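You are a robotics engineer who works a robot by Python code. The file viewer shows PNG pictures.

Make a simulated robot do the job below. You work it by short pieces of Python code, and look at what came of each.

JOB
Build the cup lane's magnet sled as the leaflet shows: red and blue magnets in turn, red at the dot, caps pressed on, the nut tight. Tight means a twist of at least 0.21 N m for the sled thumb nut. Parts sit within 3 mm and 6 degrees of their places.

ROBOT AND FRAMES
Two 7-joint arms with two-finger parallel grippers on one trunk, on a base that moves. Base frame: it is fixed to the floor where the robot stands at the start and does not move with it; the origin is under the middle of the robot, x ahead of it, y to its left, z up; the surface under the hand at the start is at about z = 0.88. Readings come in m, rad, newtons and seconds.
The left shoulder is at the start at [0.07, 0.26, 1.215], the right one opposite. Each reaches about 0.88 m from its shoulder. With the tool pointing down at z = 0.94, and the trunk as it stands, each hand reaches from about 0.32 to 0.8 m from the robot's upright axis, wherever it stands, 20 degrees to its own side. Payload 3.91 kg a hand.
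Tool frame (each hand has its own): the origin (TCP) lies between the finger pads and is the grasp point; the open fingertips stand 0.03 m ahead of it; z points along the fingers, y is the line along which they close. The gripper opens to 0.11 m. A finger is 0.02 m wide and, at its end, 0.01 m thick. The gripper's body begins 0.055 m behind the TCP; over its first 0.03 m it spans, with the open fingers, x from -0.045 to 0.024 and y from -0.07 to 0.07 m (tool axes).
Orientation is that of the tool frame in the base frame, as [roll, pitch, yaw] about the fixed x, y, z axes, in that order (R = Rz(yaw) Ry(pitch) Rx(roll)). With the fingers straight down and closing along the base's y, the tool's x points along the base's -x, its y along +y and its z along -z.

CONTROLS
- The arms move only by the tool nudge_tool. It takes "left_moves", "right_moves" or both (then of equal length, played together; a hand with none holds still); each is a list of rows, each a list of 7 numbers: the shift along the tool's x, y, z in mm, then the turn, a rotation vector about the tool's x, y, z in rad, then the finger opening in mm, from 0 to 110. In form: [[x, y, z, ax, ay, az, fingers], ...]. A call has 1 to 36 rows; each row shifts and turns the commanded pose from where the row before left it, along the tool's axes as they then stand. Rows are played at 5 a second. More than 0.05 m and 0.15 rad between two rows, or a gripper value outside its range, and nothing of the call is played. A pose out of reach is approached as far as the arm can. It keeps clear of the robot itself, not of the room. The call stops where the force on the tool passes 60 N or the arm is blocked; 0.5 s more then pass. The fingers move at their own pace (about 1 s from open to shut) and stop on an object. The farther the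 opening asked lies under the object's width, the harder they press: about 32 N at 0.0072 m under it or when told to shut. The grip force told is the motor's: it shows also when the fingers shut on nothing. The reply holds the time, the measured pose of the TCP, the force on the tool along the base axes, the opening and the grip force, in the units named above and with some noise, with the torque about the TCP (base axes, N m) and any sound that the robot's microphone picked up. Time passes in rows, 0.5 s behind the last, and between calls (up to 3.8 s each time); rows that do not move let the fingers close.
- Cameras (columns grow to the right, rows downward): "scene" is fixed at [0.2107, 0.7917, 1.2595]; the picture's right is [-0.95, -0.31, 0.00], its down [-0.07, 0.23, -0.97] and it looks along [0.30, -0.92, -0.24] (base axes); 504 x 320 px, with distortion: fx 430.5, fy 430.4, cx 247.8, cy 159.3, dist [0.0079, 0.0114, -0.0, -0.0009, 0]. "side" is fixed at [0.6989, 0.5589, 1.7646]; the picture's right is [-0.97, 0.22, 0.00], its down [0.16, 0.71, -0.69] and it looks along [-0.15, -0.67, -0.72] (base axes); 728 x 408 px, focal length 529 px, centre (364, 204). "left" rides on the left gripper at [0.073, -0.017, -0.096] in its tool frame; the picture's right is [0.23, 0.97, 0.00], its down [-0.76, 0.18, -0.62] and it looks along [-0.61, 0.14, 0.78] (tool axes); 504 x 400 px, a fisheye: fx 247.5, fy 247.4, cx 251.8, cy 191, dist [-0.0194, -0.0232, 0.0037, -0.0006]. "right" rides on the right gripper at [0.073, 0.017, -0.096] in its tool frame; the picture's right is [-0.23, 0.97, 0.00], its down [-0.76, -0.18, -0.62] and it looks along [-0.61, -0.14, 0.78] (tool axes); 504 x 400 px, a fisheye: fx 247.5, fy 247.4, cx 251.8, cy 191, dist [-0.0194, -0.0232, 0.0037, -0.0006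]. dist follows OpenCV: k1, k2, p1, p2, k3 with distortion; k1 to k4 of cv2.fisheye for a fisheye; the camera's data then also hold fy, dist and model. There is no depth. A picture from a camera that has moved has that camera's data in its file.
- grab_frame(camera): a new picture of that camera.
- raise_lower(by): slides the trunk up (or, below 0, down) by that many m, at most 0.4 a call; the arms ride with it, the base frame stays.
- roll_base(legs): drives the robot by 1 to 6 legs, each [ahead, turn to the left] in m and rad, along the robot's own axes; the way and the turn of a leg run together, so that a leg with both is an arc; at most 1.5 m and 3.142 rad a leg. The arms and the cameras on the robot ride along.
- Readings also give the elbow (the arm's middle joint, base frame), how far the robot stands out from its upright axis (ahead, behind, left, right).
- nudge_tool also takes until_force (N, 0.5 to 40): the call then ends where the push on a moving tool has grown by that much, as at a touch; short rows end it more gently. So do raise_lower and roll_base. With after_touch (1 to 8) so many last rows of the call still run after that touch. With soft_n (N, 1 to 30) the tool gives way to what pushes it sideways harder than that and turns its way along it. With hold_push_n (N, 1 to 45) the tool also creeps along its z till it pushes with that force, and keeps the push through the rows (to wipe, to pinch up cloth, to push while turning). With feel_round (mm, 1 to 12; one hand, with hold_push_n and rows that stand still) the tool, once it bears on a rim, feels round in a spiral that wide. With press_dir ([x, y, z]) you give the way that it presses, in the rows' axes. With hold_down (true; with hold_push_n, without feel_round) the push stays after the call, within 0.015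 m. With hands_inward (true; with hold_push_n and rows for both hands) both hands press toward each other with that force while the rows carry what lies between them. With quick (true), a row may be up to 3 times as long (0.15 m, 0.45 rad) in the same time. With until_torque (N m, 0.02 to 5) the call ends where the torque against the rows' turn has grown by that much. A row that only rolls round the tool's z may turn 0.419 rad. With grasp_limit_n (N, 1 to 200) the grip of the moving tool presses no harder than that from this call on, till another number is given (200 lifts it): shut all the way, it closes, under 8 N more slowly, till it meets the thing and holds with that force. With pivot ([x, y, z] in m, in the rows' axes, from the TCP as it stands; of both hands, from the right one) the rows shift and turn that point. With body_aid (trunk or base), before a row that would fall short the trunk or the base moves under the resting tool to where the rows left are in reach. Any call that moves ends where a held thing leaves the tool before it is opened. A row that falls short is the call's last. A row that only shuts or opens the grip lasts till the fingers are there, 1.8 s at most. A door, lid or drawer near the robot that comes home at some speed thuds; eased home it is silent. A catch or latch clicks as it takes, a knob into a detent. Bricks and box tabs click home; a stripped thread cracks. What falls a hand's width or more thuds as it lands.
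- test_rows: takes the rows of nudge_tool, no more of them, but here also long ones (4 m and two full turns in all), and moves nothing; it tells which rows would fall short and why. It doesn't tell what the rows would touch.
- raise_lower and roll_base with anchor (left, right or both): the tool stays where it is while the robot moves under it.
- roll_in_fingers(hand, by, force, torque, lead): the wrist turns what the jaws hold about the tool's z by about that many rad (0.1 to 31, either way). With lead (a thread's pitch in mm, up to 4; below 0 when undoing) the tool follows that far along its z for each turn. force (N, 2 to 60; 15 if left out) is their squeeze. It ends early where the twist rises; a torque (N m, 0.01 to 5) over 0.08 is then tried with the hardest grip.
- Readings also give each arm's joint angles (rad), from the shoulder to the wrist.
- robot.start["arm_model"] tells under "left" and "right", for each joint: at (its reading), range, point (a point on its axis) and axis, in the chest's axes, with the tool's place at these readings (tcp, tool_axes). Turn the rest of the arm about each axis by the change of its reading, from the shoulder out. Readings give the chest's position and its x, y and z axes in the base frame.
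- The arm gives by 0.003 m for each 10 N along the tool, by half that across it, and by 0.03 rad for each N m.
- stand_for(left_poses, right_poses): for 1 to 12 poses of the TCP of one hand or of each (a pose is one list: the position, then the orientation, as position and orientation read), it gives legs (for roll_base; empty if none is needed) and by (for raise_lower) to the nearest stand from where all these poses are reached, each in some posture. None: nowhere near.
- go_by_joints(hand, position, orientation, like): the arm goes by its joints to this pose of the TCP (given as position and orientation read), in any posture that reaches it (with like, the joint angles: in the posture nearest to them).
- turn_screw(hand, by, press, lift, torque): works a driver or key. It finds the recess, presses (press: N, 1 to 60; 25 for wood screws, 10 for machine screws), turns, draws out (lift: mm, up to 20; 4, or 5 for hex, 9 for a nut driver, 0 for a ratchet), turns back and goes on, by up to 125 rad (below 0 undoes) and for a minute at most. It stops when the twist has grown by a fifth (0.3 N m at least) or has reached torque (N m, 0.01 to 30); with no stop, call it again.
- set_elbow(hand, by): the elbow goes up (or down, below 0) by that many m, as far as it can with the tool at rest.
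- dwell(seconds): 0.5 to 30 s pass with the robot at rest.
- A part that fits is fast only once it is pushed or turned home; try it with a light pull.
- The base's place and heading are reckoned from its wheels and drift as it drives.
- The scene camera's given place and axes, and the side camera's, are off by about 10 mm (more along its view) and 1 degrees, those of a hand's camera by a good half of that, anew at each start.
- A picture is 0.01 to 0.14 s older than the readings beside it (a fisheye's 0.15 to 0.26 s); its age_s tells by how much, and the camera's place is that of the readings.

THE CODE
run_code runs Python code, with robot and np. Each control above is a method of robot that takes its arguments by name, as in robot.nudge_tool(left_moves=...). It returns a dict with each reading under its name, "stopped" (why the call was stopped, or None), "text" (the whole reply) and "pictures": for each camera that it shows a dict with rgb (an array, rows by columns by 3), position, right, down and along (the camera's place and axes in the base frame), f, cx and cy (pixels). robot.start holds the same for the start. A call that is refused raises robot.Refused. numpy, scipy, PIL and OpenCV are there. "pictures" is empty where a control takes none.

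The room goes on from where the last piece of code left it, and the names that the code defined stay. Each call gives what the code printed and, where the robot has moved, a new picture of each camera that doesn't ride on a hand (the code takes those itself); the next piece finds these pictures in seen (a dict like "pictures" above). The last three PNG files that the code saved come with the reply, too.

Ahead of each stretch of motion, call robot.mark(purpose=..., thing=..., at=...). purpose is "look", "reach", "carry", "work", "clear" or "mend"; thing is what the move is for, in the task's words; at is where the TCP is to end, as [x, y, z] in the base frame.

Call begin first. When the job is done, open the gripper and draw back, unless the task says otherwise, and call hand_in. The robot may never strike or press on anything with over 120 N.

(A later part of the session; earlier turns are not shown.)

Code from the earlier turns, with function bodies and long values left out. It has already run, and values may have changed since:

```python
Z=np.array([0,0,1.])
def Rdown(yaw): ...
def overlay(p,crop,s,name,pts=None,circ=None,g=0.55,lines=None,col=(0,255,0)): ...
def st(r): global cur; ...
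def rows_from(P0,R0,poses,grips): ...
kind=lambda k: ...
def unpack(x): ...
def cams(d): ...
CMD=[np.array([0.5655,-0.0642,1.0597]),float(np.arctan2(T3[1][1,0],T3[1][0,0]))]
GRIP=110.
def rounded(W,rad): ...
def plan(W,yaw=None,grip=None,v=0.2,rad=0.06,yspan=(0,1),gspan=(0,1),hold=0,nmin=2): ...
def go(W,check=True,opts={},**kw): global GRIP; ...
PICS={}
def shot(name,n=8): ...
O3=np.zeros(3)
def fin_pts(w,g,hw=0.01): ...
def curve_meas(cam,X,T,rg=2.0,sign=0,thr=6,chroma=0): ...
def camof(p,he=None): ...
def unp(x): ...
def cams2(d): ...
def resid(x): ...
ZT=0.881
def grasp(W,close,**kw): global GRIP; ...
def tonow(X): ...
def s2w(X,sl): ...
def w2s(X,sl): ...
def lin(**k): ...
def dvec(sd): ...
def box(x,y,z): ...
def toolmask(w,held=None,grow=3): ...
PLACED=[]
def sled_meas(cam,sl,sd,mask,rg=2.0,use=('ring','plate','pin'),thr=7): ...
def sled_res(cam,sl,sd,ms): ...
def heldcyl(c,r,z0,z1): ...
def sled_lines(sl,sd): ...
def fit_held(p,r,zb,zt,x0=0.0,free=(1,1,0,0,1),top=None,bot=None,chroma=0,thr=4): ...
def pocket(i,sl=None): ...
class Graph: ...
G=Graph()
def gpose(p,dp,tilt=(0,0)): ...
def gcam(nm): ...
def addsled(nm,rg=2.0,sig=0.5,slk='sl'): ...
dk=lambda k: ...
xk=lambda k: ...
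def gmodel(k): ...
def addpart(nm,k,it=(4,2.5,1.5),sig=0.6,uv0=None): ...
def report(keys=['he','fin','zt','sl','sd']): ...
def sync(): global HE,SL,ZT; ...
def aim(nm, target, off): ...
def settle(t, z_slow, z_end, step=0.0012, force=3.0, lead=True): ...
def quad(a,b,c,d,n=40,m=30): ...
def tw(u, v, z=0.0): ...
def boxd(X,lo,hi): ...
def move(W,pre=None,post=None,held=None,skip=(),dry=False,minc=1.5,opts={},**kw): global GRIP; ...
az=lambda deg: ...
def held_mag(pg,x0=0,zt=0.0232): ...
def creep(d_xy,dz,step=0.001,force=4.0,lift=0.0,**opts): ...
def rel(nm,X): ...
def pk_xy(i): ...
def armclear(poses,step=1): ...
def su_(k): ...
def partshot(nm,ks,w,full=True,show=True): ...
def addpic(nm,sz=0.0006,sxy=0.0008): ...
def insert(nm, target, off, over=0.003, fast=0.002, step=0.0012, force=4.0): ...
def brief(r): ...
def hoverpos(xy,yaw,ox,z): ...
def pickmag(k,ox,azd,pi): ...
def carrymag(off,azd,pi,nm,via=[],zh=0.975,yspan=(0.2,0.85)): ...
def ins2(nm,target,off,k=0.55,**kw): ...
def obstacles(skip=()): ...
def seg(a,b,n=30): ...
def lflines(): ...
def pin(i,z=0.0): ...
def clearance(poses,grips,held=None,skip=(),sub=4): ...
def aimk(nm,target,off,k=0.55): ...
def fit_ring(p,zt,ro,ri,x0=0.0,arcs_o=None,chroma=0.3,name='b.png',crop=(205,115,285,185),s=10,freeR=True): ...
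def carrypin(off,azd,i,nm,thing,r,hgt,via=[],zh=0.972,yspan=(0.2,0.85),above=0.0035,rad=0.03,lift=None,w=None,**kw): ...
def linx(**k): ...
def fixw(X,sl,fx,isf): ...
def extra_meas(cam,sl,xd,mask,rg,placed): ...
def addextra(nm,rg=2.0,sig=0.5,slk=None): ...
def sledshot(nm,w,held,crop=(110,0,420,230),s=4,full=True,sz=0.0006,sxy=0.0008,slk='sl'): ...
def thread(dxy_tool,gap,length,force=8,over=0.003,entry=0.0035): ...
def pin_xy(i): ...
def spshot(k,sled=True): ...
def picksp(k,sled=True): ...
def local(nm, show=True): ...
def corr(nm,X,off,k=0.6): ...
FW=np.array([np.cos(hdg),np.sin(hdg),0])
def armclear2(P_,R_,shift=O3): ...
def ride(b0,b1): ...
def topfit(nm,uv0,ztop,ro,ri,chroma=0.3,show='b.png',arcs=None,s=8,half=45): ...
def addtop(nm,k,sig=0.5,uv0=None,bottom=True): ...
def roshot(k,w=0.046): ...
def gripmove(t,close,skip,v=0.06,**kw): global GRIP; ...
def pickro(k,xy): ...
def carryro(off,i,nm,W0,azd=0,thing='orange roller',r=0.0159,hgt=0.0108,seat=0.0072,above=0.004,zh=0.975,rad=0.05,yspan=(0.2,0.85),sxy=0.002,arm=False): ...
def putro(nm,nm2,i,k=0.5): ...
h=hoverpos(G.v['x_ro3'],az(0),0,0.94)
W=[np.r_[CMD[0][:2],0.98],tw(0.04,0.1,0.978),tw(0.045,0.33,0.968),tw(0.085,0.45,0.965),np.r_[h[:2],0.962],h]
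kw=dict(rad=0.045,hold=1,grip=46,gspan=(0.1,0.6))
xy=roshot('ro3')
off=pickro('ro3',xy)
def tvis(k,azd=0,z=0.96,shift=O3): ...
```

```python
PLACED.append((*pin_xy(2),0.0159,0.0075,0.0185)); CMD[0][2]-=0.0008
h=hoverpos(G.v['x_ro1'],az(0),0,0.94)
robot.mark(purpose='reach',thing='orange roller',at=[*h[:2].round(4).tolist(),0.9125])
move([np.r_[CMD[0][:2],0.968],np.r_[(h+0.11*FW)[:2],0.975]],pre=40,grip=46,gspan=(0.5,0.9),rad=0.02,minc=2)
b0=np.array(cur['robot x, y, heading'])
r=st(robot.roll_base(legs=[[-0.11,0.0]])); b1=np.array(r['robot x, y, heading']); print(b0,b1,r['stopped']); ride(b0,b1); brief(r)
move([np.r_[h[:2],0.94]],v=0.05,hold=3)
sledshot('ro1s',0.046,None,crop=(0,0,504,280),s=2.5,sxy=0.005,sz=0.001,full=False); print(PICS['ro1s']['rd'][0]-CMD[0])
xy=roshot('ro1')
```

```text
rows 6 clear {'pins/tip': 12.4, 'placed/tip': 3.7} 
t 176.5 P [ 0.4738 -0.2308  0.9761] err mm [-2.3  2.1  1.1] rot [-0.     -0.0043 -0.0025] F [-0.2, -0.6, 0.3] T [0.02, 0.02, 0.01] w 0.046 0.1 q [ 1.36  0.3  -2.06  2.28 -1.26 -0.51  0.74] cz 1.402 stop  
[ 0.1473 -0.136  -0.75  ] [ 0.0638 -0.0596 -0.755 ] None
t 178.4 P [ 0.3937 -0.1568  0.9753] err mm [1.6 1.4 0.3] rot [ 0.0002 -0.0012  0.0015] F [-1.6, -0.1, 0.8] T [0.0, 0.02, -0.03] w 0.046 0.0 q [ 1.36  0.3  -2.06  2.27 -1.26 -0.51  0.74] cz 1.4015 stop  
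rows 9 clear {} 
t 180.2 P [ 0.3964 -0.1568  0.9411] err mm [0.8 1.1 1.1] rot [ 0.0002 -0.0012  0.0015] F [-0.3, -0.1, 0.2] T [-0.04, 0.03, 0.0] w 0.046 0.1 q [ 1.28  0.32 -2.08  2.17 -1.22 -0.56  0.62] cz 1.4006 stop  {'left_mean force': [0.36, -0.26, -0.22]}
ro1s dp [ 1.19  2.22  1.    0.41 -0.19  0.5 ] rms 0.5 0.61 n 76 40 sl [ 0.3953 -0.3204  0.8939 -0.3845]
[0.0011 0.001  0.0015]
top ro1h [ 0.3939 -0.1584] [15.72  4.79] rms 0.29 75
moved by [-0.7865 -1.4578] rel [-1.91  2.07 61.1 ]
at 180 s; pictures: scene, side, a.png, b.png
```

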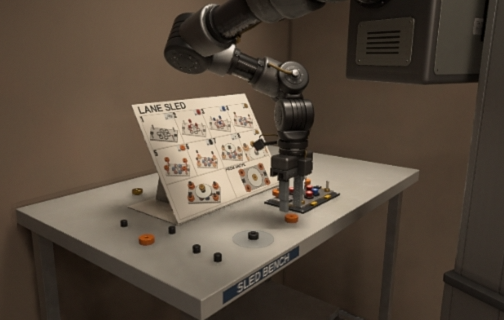

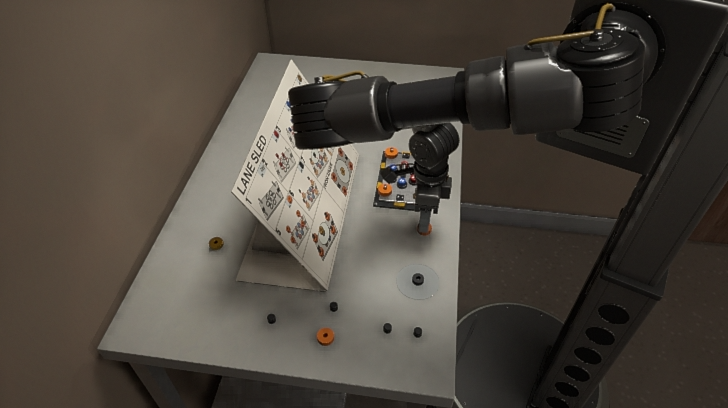

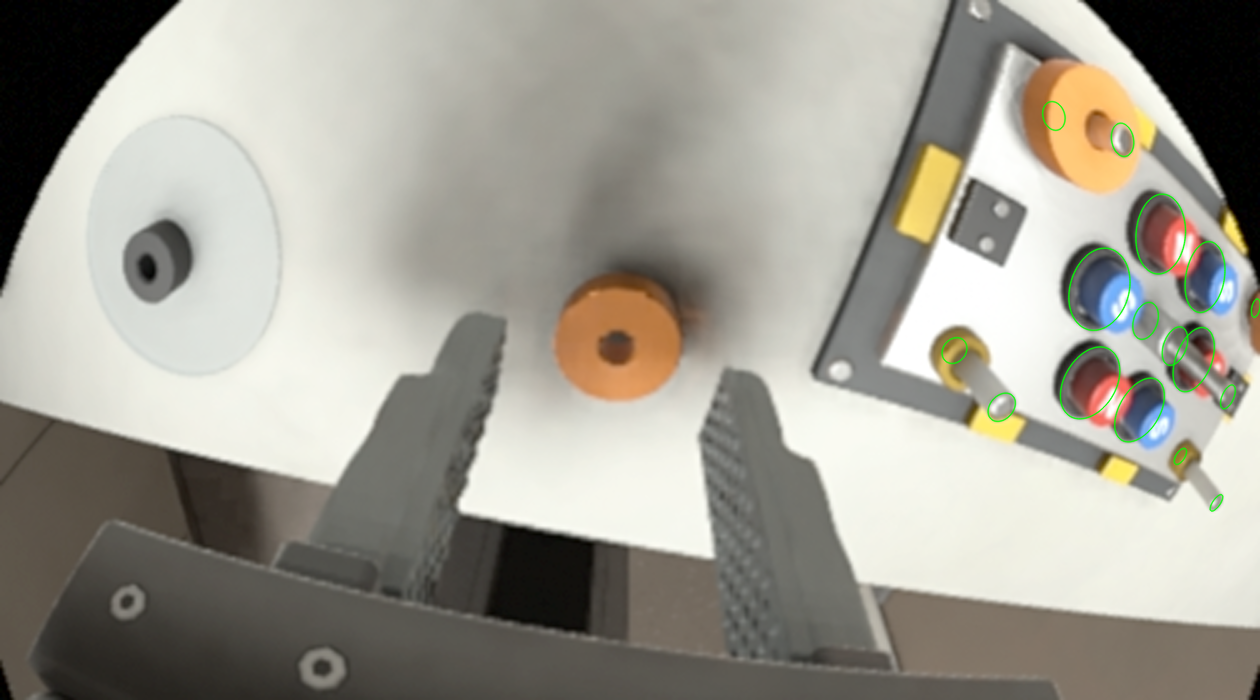

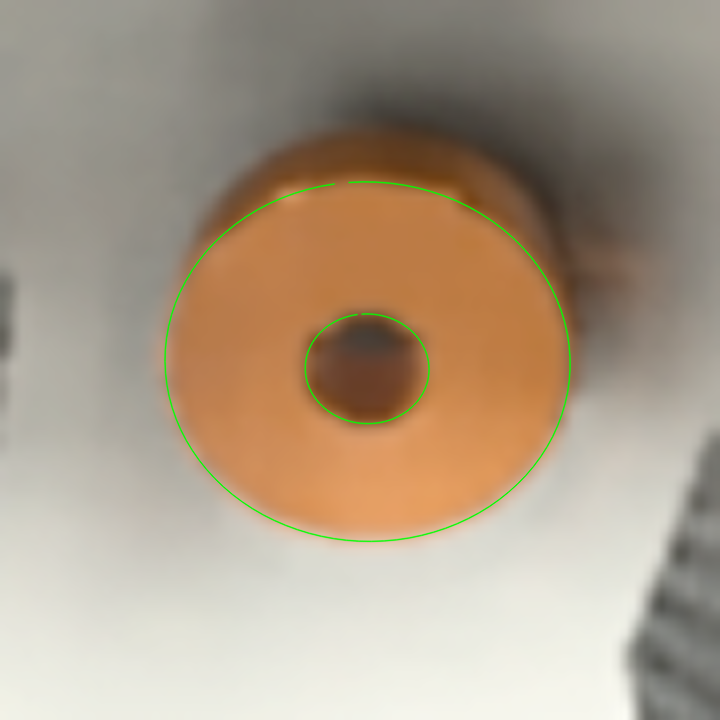

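```python
import inspect
BIAS=np.array([0.001,0.002,0.0])
robot.mark(purpose='reach',thing='orange roller',at=[round(xy[0],4),round(xy[1],4),round(ZT+0.032,4)])
off=pickro('ro1',xy); print(off*1000, cur['left_grip_width'])
```

```text
corr [ -2.4981  -1.1723 -28.9003]
clear {}
t 182.1 P [ 0.3952 -0.1585  0.912 ] err mm [2.1 0.6 0.9] rot [ 0.002  -0.0019  0.0015] F [-0.2, 0.4, -0.2] T [0.0, -0.02, 0.0] w 0.0305 25.1 q [ 1.22  0.32 -2.09  2.08 -1.17 -0.59  0.52] cz 1.4006 stop  {'left_mean force': [-0.38, -0.18, 0.12]}
ring [-1.92 -0.43 15.85  4.76] rms 0.39 76
[-1.9179 -0.2142 32.1566] 0.0305
at 182 s; pictures: scene, side, b.png
```

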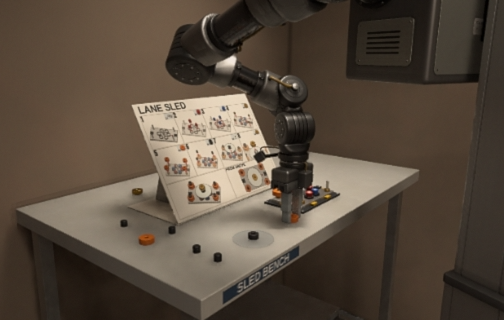

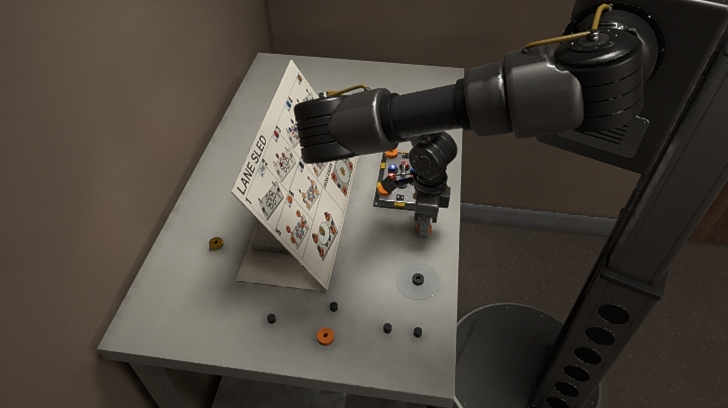

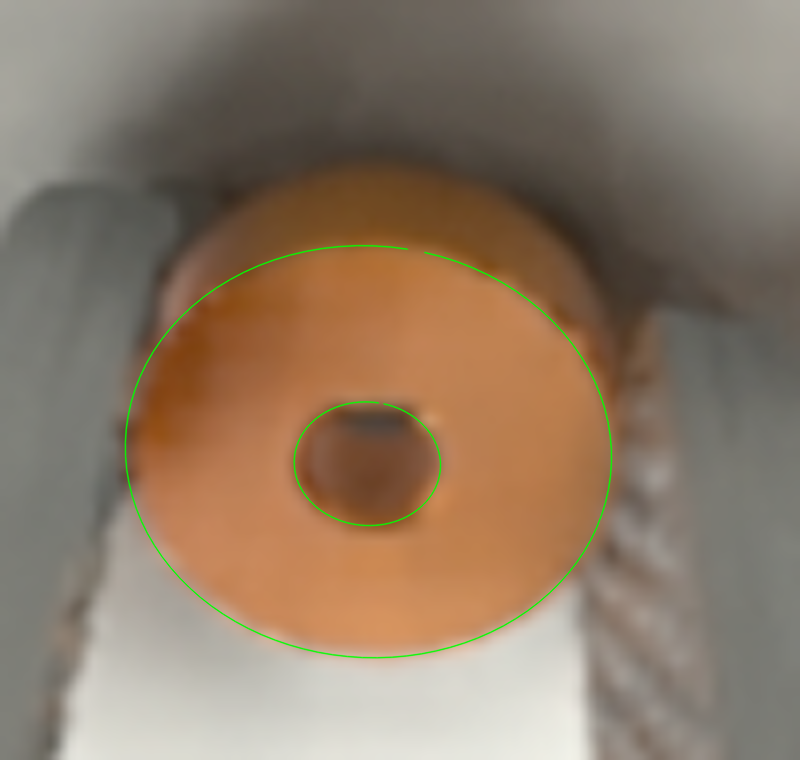

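```python
carryro(off,0,'u5',[np.r_[CMD[0][:2],0.978]],zh=0.978,arm=True)
```

```text
[(128, 186), (140, 232), (163, 234), (187, 225), (204, 213), (201, 210)]
rows 11 clear {'pins/tip': 13.2, 'pins/held': 5.0} 
t 184.6 P [ 0.3407 -0.3682  0.9595] err mm [2.7 2.8 0.4] rot [ 0.0005 -0.0056  0.0035] F [-0.1, -1.2, 0.2] T [0.0, 0.0, 0.03] w 0.0305 25.4 q [ 1.38 -0.15 -1.99  1.52 -1.18 -0.17  0.48] cz 1.401 stop  
u5 dp [ 2.28  2.44  1.06  0.09 -0.47  1.45] rms 0.63 0.75 n 103 42 sl [ 0.3953 -0.3204  0.8939 -0.3845]
pin top [-3.07  0.75 37.2 ] part [-1.9179 -0.2142 32.1566]
at 185 s; pictures: scene, side, a.png
```

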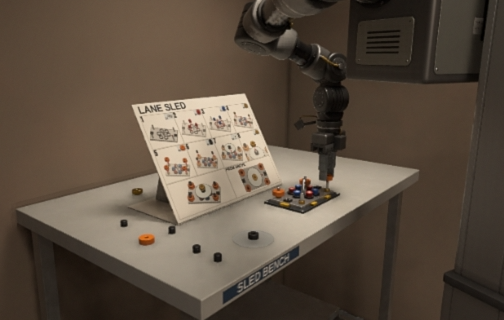

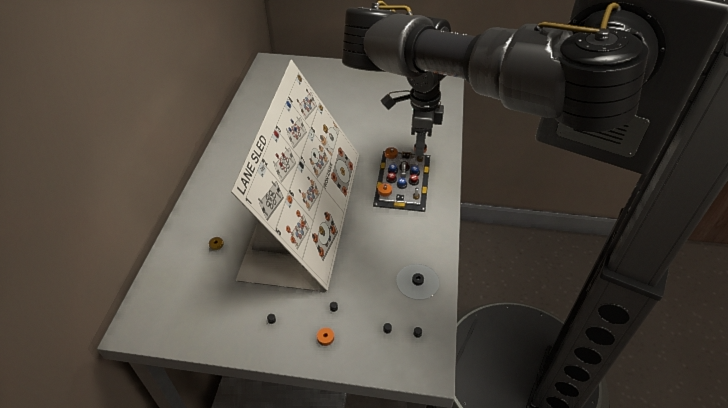

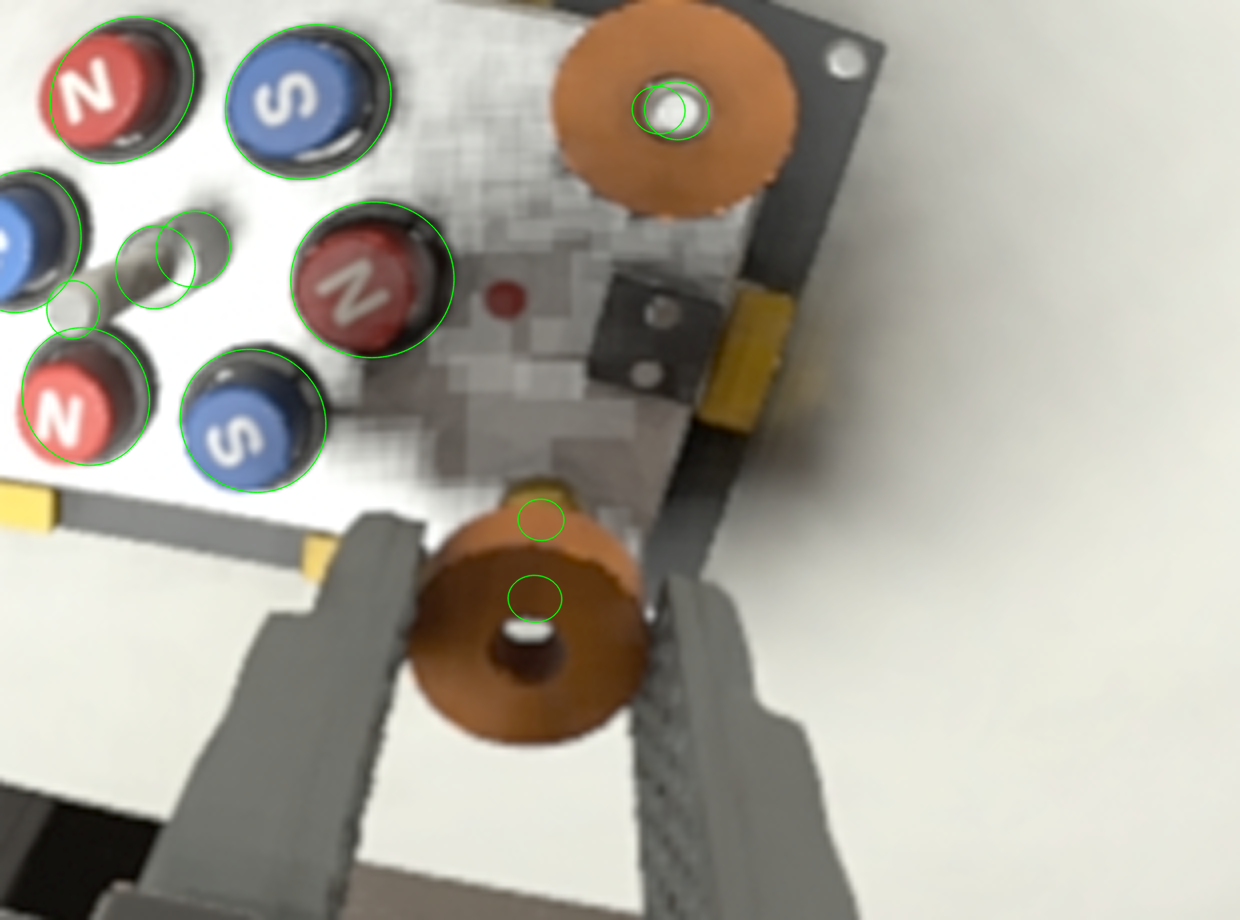

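```python
BIAS=np.array([0.0013,0.0021,0.0])
putro('u5','u6',0)
```

```text
corr [-0.7628  0.6241  5.0434]
rows 14
t 186.5 P [ 0.3403 -0.3692  0.9554] err mm [3.3 2.1 0. ] rot [ 0.0005 -0.0056  0.0035] F [-0.1, -0.6, 1.3] T [-0.04, 0.02, -0.04] w 0.0305 24.9 q [ 1.37 -0.15 -1.99  1.51 -1.17 -0.18  0.47] cz 1.4009 stop stopped in row 7 (left hand): the force on the tool changed by as much as was asked; the c 
u6 dp [ 3.81  2.38  0.03  0.33 -0.26  1.34] rms 0.56 0.55 n 102 42 sl [ 0.3953 -0.3204  0.8939 -0.3845]
spacer top [-3.87  0.65 54.29] roller [-1.9179 -0.2142 32.1566]
at 186 s; pictures: scene, side, a.png
```

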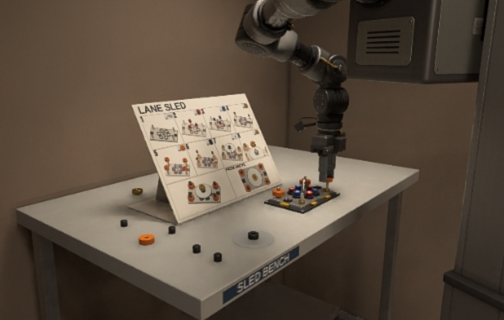

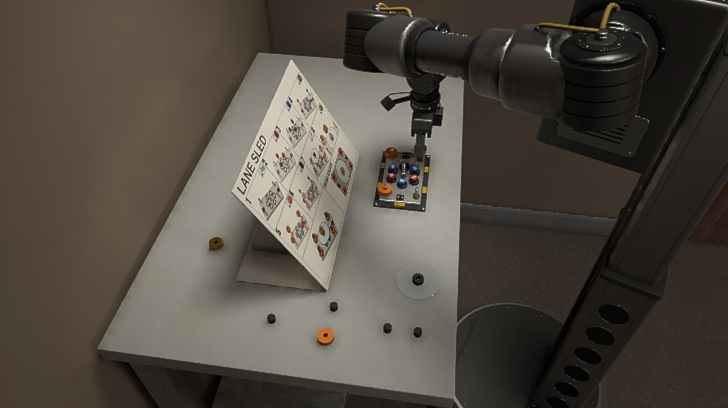

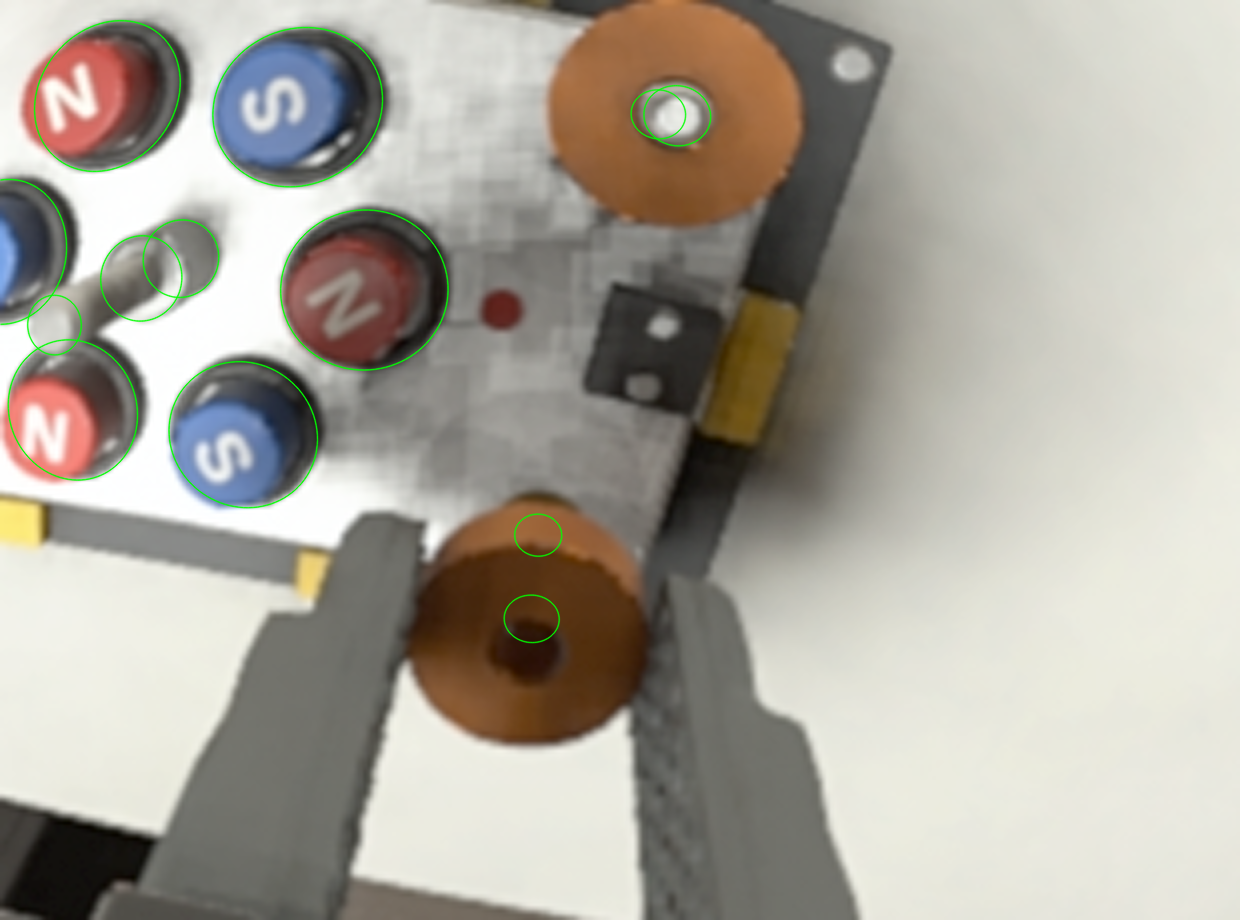

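```python
d=rel('u6',pin(0,0.029))/1000-off; print(d*1000)
dw=Rdown(CMD[1])@np.r_[d[:2]*0.85,0]; print(dw*1000)
robot.mark(purpose='carry',thing='orange roller',at=(CMD[0]+dw-Z*0.022).round(4).tolist())
Rr=Rdown(CMD[1]); a=CMD[0]+dw
zs=[-0.001,0.0005,0.002,0.0035,0.0053,0.010,0.0148,0.0195,0.0208,0.0221,0.0234,0.0247]
poses=[(a-Z*z,Rr) for z in zs]
r=st(robot.nudge_tool(left_moves=rows_from(CMD[0],Rr,poses,[GRIP]*len(poses)),until_force=8))
CMD[0]=np.r_[a[:2],poses[-1][0][2] if r['stopped'] is None else r['left_position'][2]]; brief(r)
sledshot('u6b',0.031,(off[0],0.0159,off[2]-0.0108,off[2]),sxy=0.002,sz=0.001,full=False); print('spacer top',rel('u6b',pin(0,0.0072)),'roller',off*1000)
```

```text
[-1.8521  0.8242  0.3334]
[-1.7221 -0.0589  0.    ]
t 189.6 P [ 0.3373 -0.3695  0.9323] err mm [2.  1.8 0. ] rot [ 0.0005 -0.0056  0.0035] F [0.0, 0.0, 0.2] T [0.02, 0.0, 0.01] w 0.0305 24.8 q [ 1.33 -0.16 -2.02  1.45 -1.14 -0.19  0.43] cz 1.4009 stop stopped in row 12 (left hand): the force on the tool changed by as much as was asked; the  
u6b dp [ 2.87  2.31  1.59 -0.2  -0.42  0.41] rms 0.56 0.64 n 85 33 sl [ 0.3953 -0.3204  0.8939 -0.3845]
spacer top [-1.37 -0.5  32.77] roller [-1.9179 -0.2142 32.1566]
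at 190 s; pictures: scene, side, a.png
```

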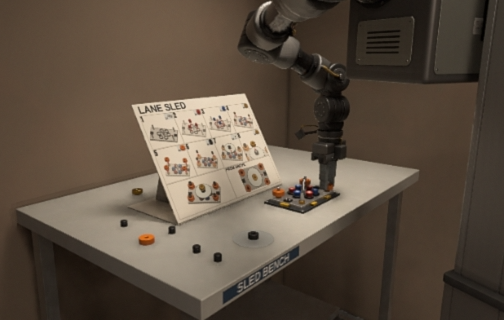

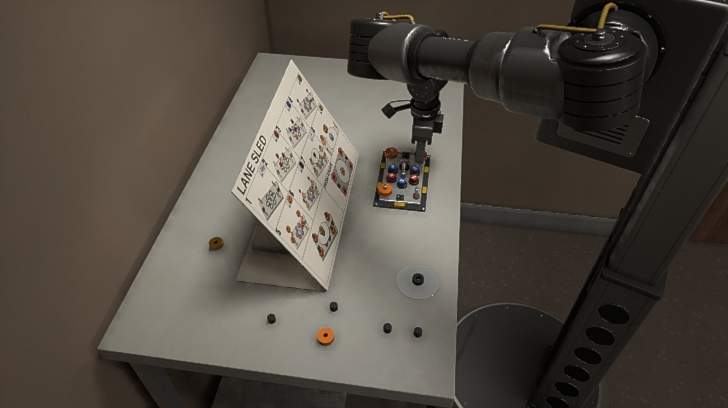

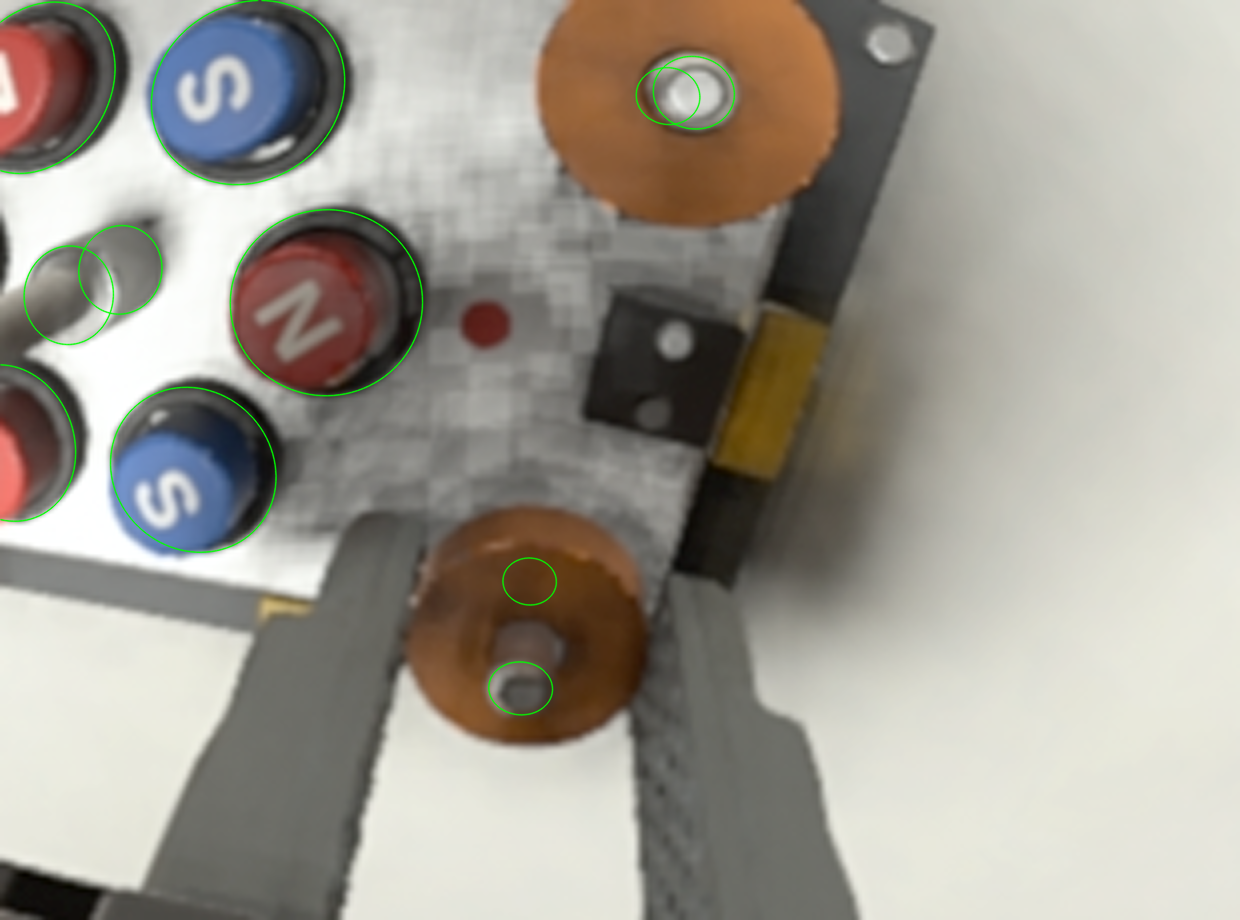

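```python
PLACED.append((*pin_xy(0),0.0159,0.0075,0.0185))
BIAS=np.array([0.002,0.0022,0.0])
h=hoverpos(G.v['x_ro2'],az(0),-0.001,0.94)
W=[np.r_[CMD[0][:2],0.982],tw(-0.01,0.10,0.982),tw(0.045,0.33,0.972),np.r_[h[:2],0.965],h]
kw=dict(rad=0.05,hold=1,yaw=az(0))
print(armclear(plan(W,**kw)[2],2))
robot.mark(purpose='reach',thing='orange roller',at=h.round(4).tolist())
move(W,pre=40,grip=46,**kw)
xy=roshot('ro2'); print(G.v['p_ro2h']*1000)
```

```text
[(193, 201), (193, 218), (174, 209), (162, 197), (161, 181), (163, 163), (143, 143), (124, 124), (118, 118), (116, 116)]
rows 20 clear {'stud/tip': 14.8, 'pins/tip': 14.2, 'placed/tip': 3.1} 
t 194.1 P [0.659  0.0558 0.9437] err mm [2.4 2.7 3.7] rot [-0.0006 -0.003  -0.0005] F [0.0, 0.2, 0.4] T [0.01, 0.01, 0.0] w 0.0458 0.0 q [ 1.42  1.23 -2.16  1.86 -0.87 -0.25 -0.64] cz 1.4006 stop  
top ro2h [0.6569 0.0533] [15.81  4.59] rms 0.28 75
moved by [-0.7873 -2.3265] rel [-1.24  1.72 62.28]
[1.9476 1.3928 2.2126 0.     0.     0.    ]
at 194 s; pictures: scene, side, b.png
```

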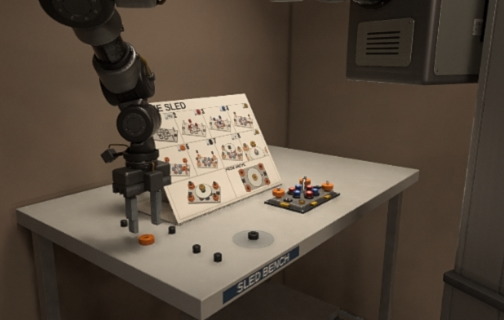

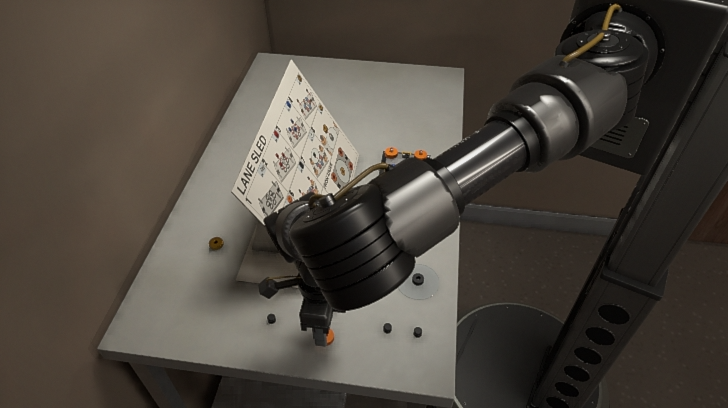

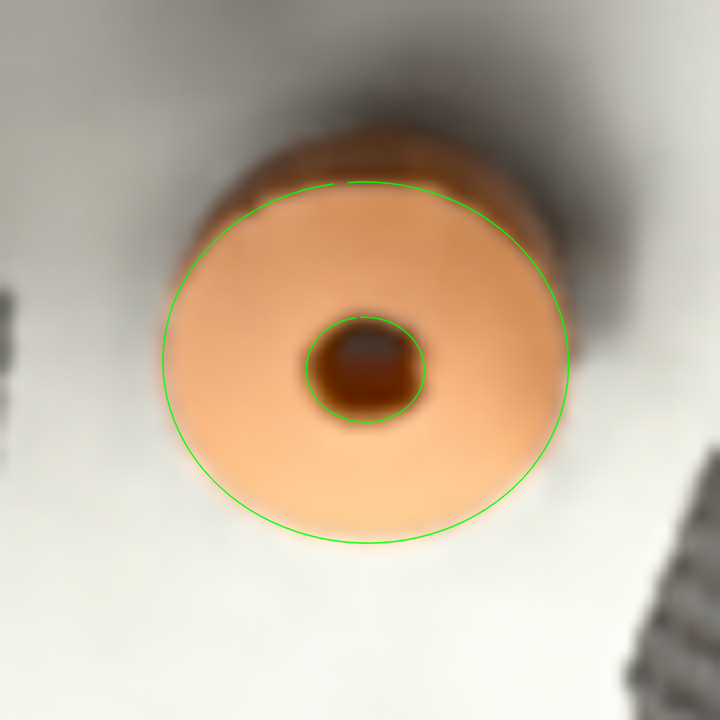

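```python
robot.mark(purpose='reach',thing='orange roller',at=[round(xy[0],4),round(xy[1],4),round(ZT+0.032,4)])
off=pickro('ro2',xy); print(off*1000, cur['left_grip_width'])
overlay(gcam('ro2h'),(0,0,504,280),2.5,'a.png',lines=[L for k in ['cap3','cap4'] for L in np.split(gmodel(k),2)],g=0.8)
```

```text
corr [ -1.7278  -1.1389 -30.0824]
clear {}
t 196.1 P [0.659  0.0538 0.9112] err mm [4.1 1.8 1.3] rot [ 0.0011 -0.0015  0.0015] F [0.3, 0.3, 0.1] T [-0.02, 0.0, 0.02] w 0.0307 25.1 q [ 1.33  1.18 -2.16  1.79 -0.78 -0.25 -0.66] cz 1.4006 stop  {'left_mean force': [-0.08, -0.15, 0.3]}
ring [-0.97 -0.18 15.85  4.68] rms 0.34 76
[-0.9747 -0.0901 31.6979] 0.0307
at 196 s; pictures: scene, side, b.png, a.png
```

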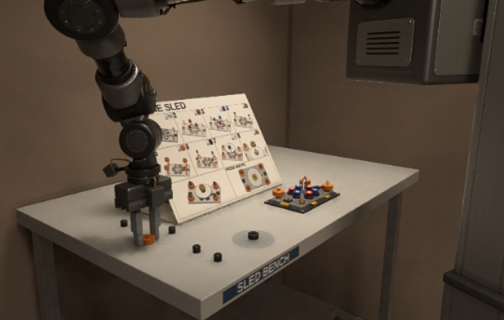

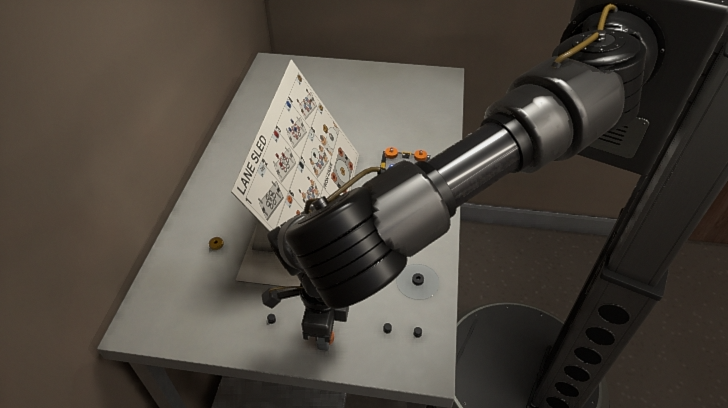

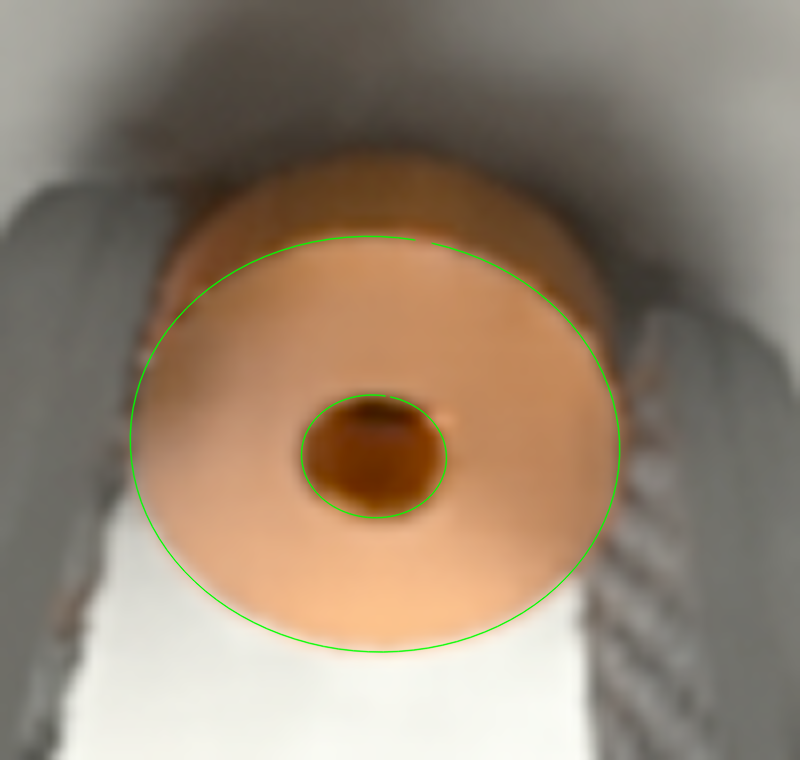

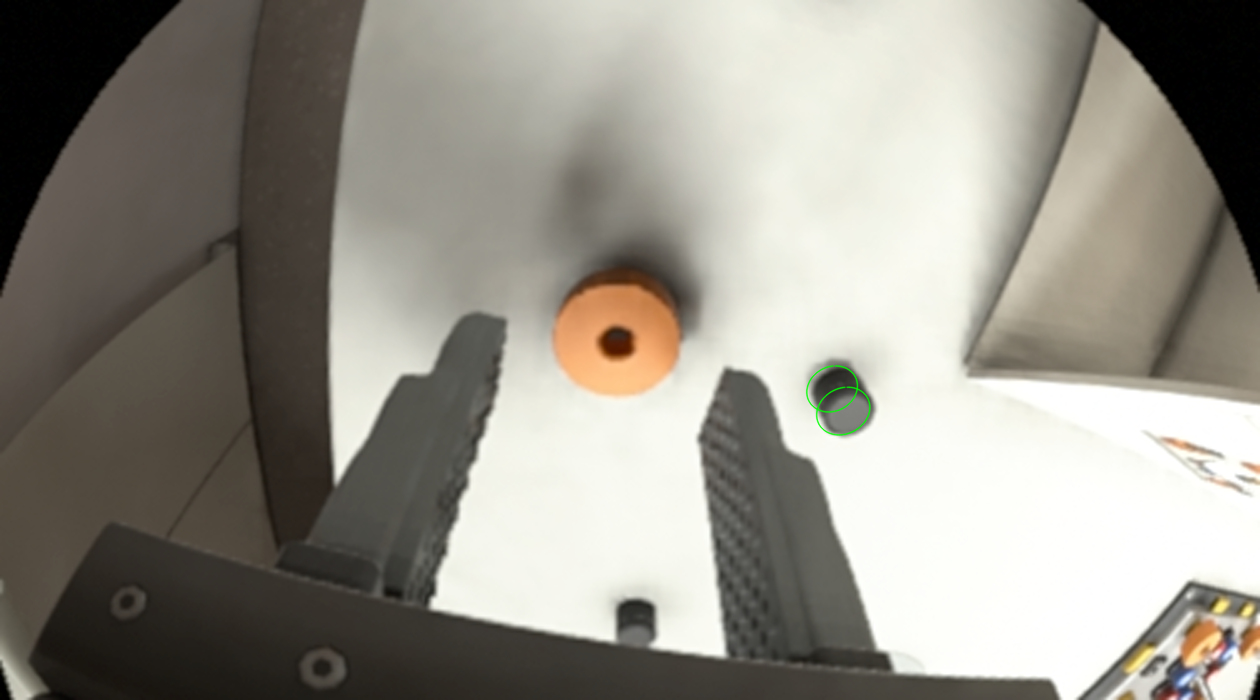

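```python
carryro(off,1,'u7',[np.r_[CMD[0][:2],0.965],tw(0.04,0.34,0.972)],zh=0.978,arm=True)
```

```text
[(107, 107), (122, 122), (140, 140), (164, 164), (171, 182), (149, 200), (154, 215), (156, 211)]
rows 16 clear {'pins/tip': 13.1, 'pins/held': 5.0} 
t 199.5 P [ 0.3875 -0.2466  0.9605] err mm [1.9 1.9 1.9] rot [ 0.0011 -0.0015  0.0015] F [-0.2, -0.8, -0.4] T [0.0, 0.0, 0.0] w 0.0307 25.0 q [ 1.36  0.16 -2.    1.97 -1.22 -0.36  0.59] cz 1.4003 stop  
u7 dp [ 2.74  2.73  3.25 -0.94 -0.09  0.37] rms 0.58 0.89 n 101 50 sl [ 0.3953 -0.3204  0.8939 -0.3845]
pin top [-1.49  0.69 38.95] part [-0.9747 -0.0901 31.6979]
at 200 s; pictures: scene, side, a.png
```

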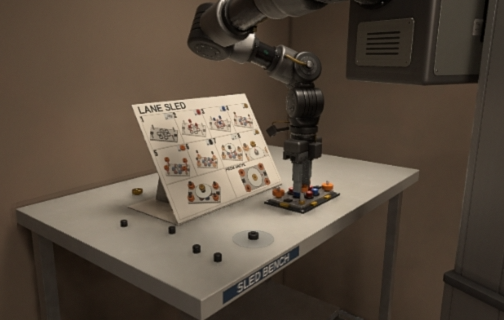

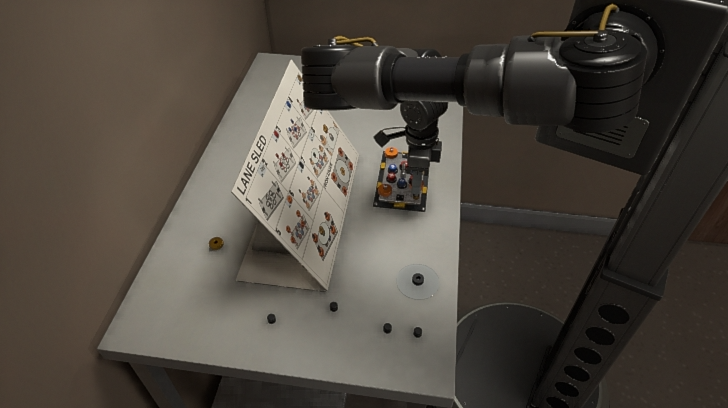

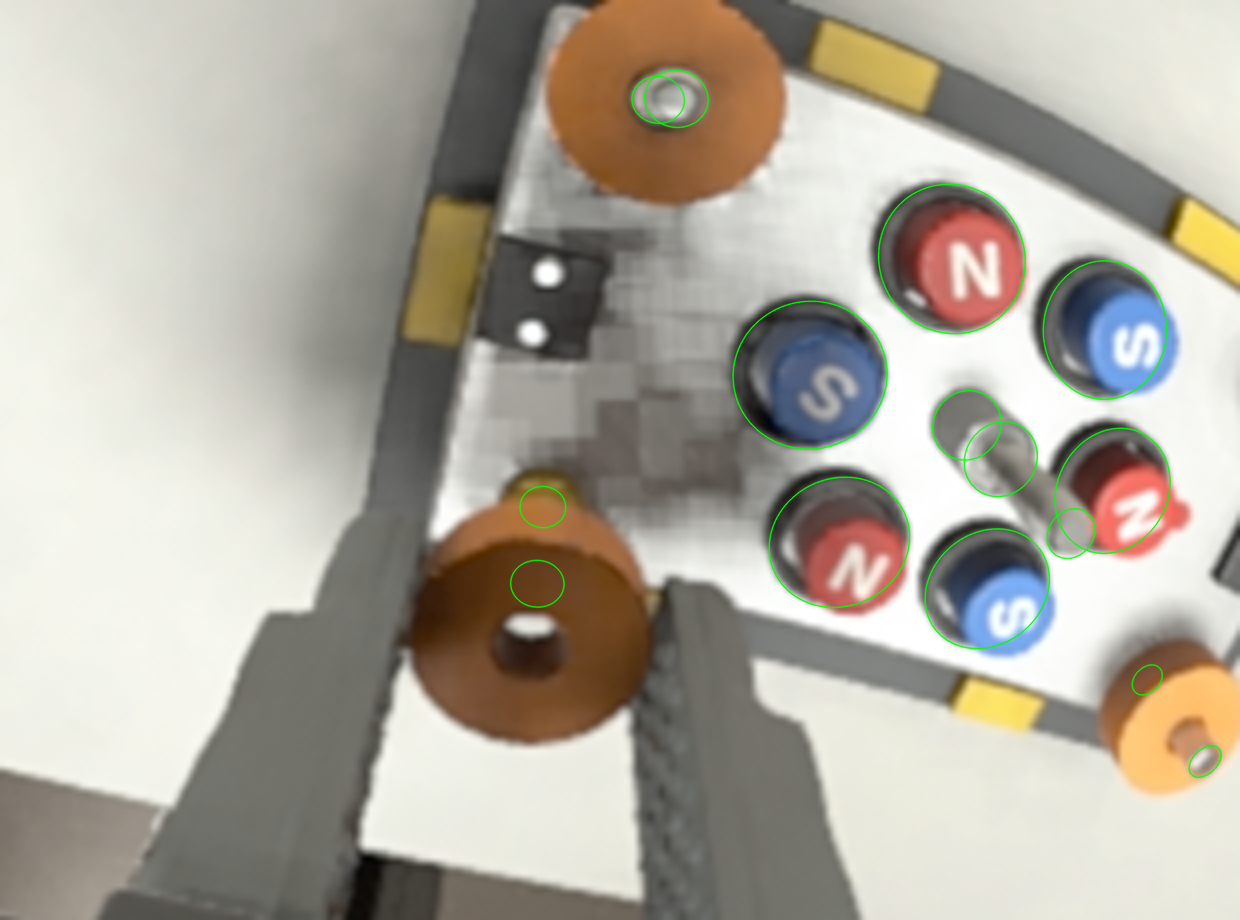

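```python
putro('u7','u8',1,k=0.0)
```

```text
corr [-0.5153  0.7801  7.2521]
rows 15
t 203.0 P [ 0.3863 -0.2473  0.9338] err mm [1.5 1.7 0. ] rot [ 0.0011 -0.0015  0.0015] F [0.4, 0.4, 0.9] T [0.04, -0.02, -0.03] w 0.0307 25.2 q [ 1.31  0.16 -2.02  1.9  -1.18 -0.4   0.52] cz 1.4002 stop stopped in row 15 (left hand): the force on the tool changed by as much as was asked; the  
u8 dp [ 2.38  3.28 -0.97 -0.03 -0.31  0.86] rms 0.62 0.95 n 94 41 sl [ 0.3953 -0.3204  0.8939 -0.3845]
spacer top [-0.41  0.32 31.71] roller [-0.9747 -0.0901 31.6979]
at 203 s; pictures: scene, side, a.png
```

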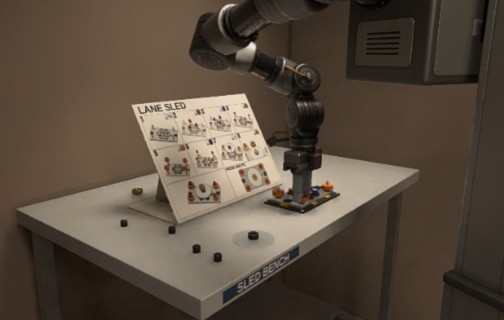

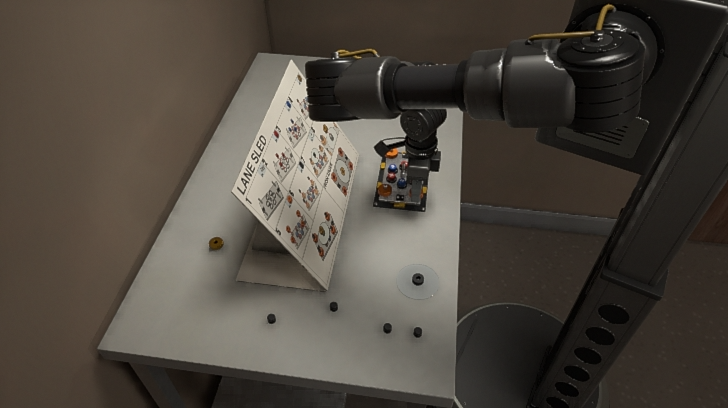

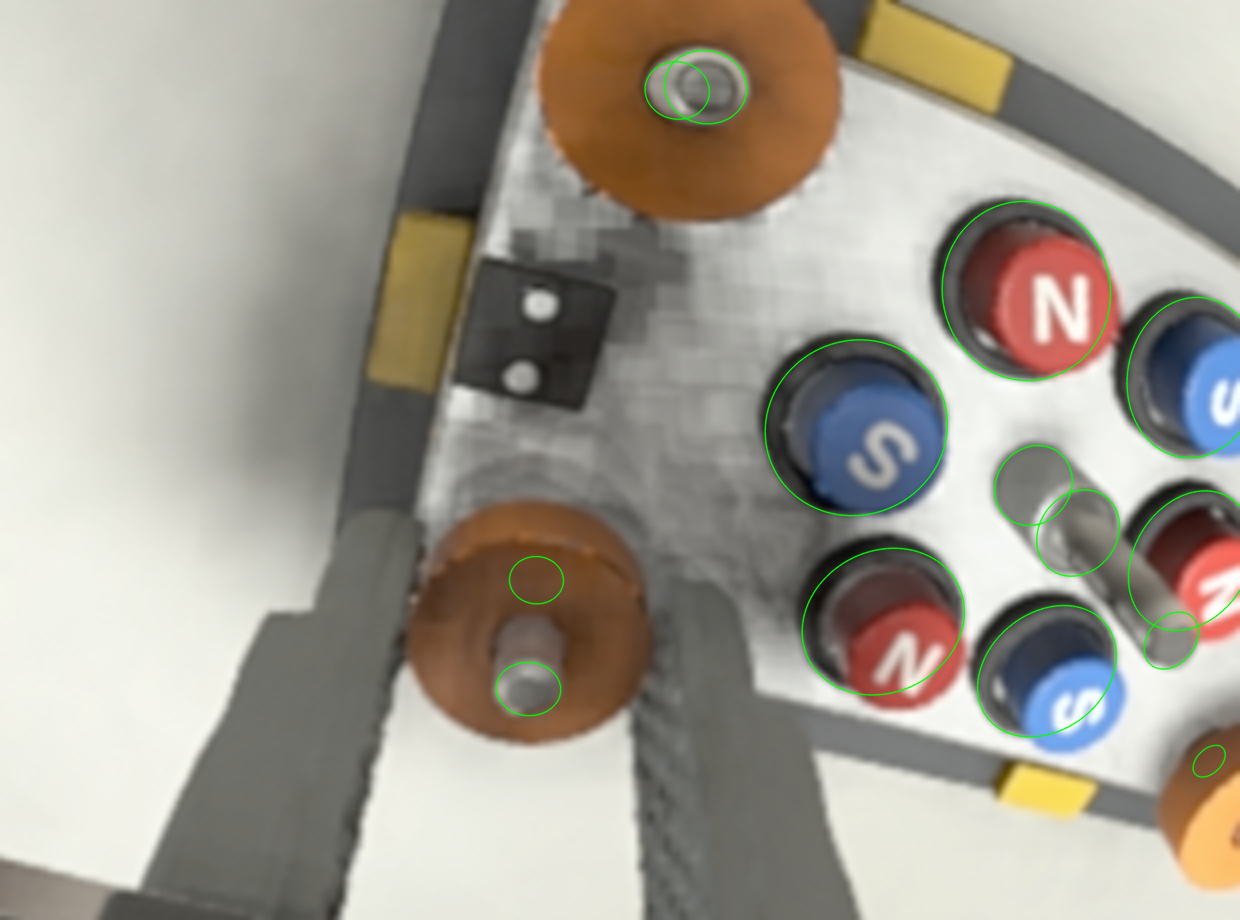

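```python
PLACED.append((*pin_xy(1),0.0159,0.0075,0.0185))
BIAS=np.array([0.0022,0.0024,0.0])
h=hoverpos(G.v['x_cap1'],az(0),-0.001,0.937)
W=[np.r_[CMD[0][:2],0.972],np.r_[h[:2],0.962],h]
kw=dict(rad=0.05,hold=1,yaw=az(0))
print(armclear(plan(W,**kw)[2],2))
robot.mark(purpose='reach',thing='black cap',at=h.round(4).tolist())
move(W,pre=40,grip=32,gspan=(0.4,0.9),**kw)
partshot('cap1h',['cap1','cap2'],0.032,full=False)
```

```text
[(147, 202), (150, 220), (137, 217), (160, 194), (209, 216), (230, 230), (228, 228)]
rows 15 clear {'pins/tip': 10.0, 'placed/tip': 3.5} 
t 206.6 P [0.4904 0.0866 0.937 ] err mm [4.1 1.6 0. ] rot [-0.0013 -0.0049 -0.0005] F [-0.2, 0.8, -1.0] T [0.05, 0.0, 0.03] w 0.0319 0.0 q [ 1.13  1.26 -2.14  2.33 -0.82 -0.73 -0.39] cz 1.3991 stop  
cap1h dp [ 2.89  2.55  0.73  0.22 -0.07 -0.01] {'cap1': 0.37, 'cap2': 0.26} rel [-1.74  0.56 57.8 ]
at 207 s; pictures: scene, side, a.png
```

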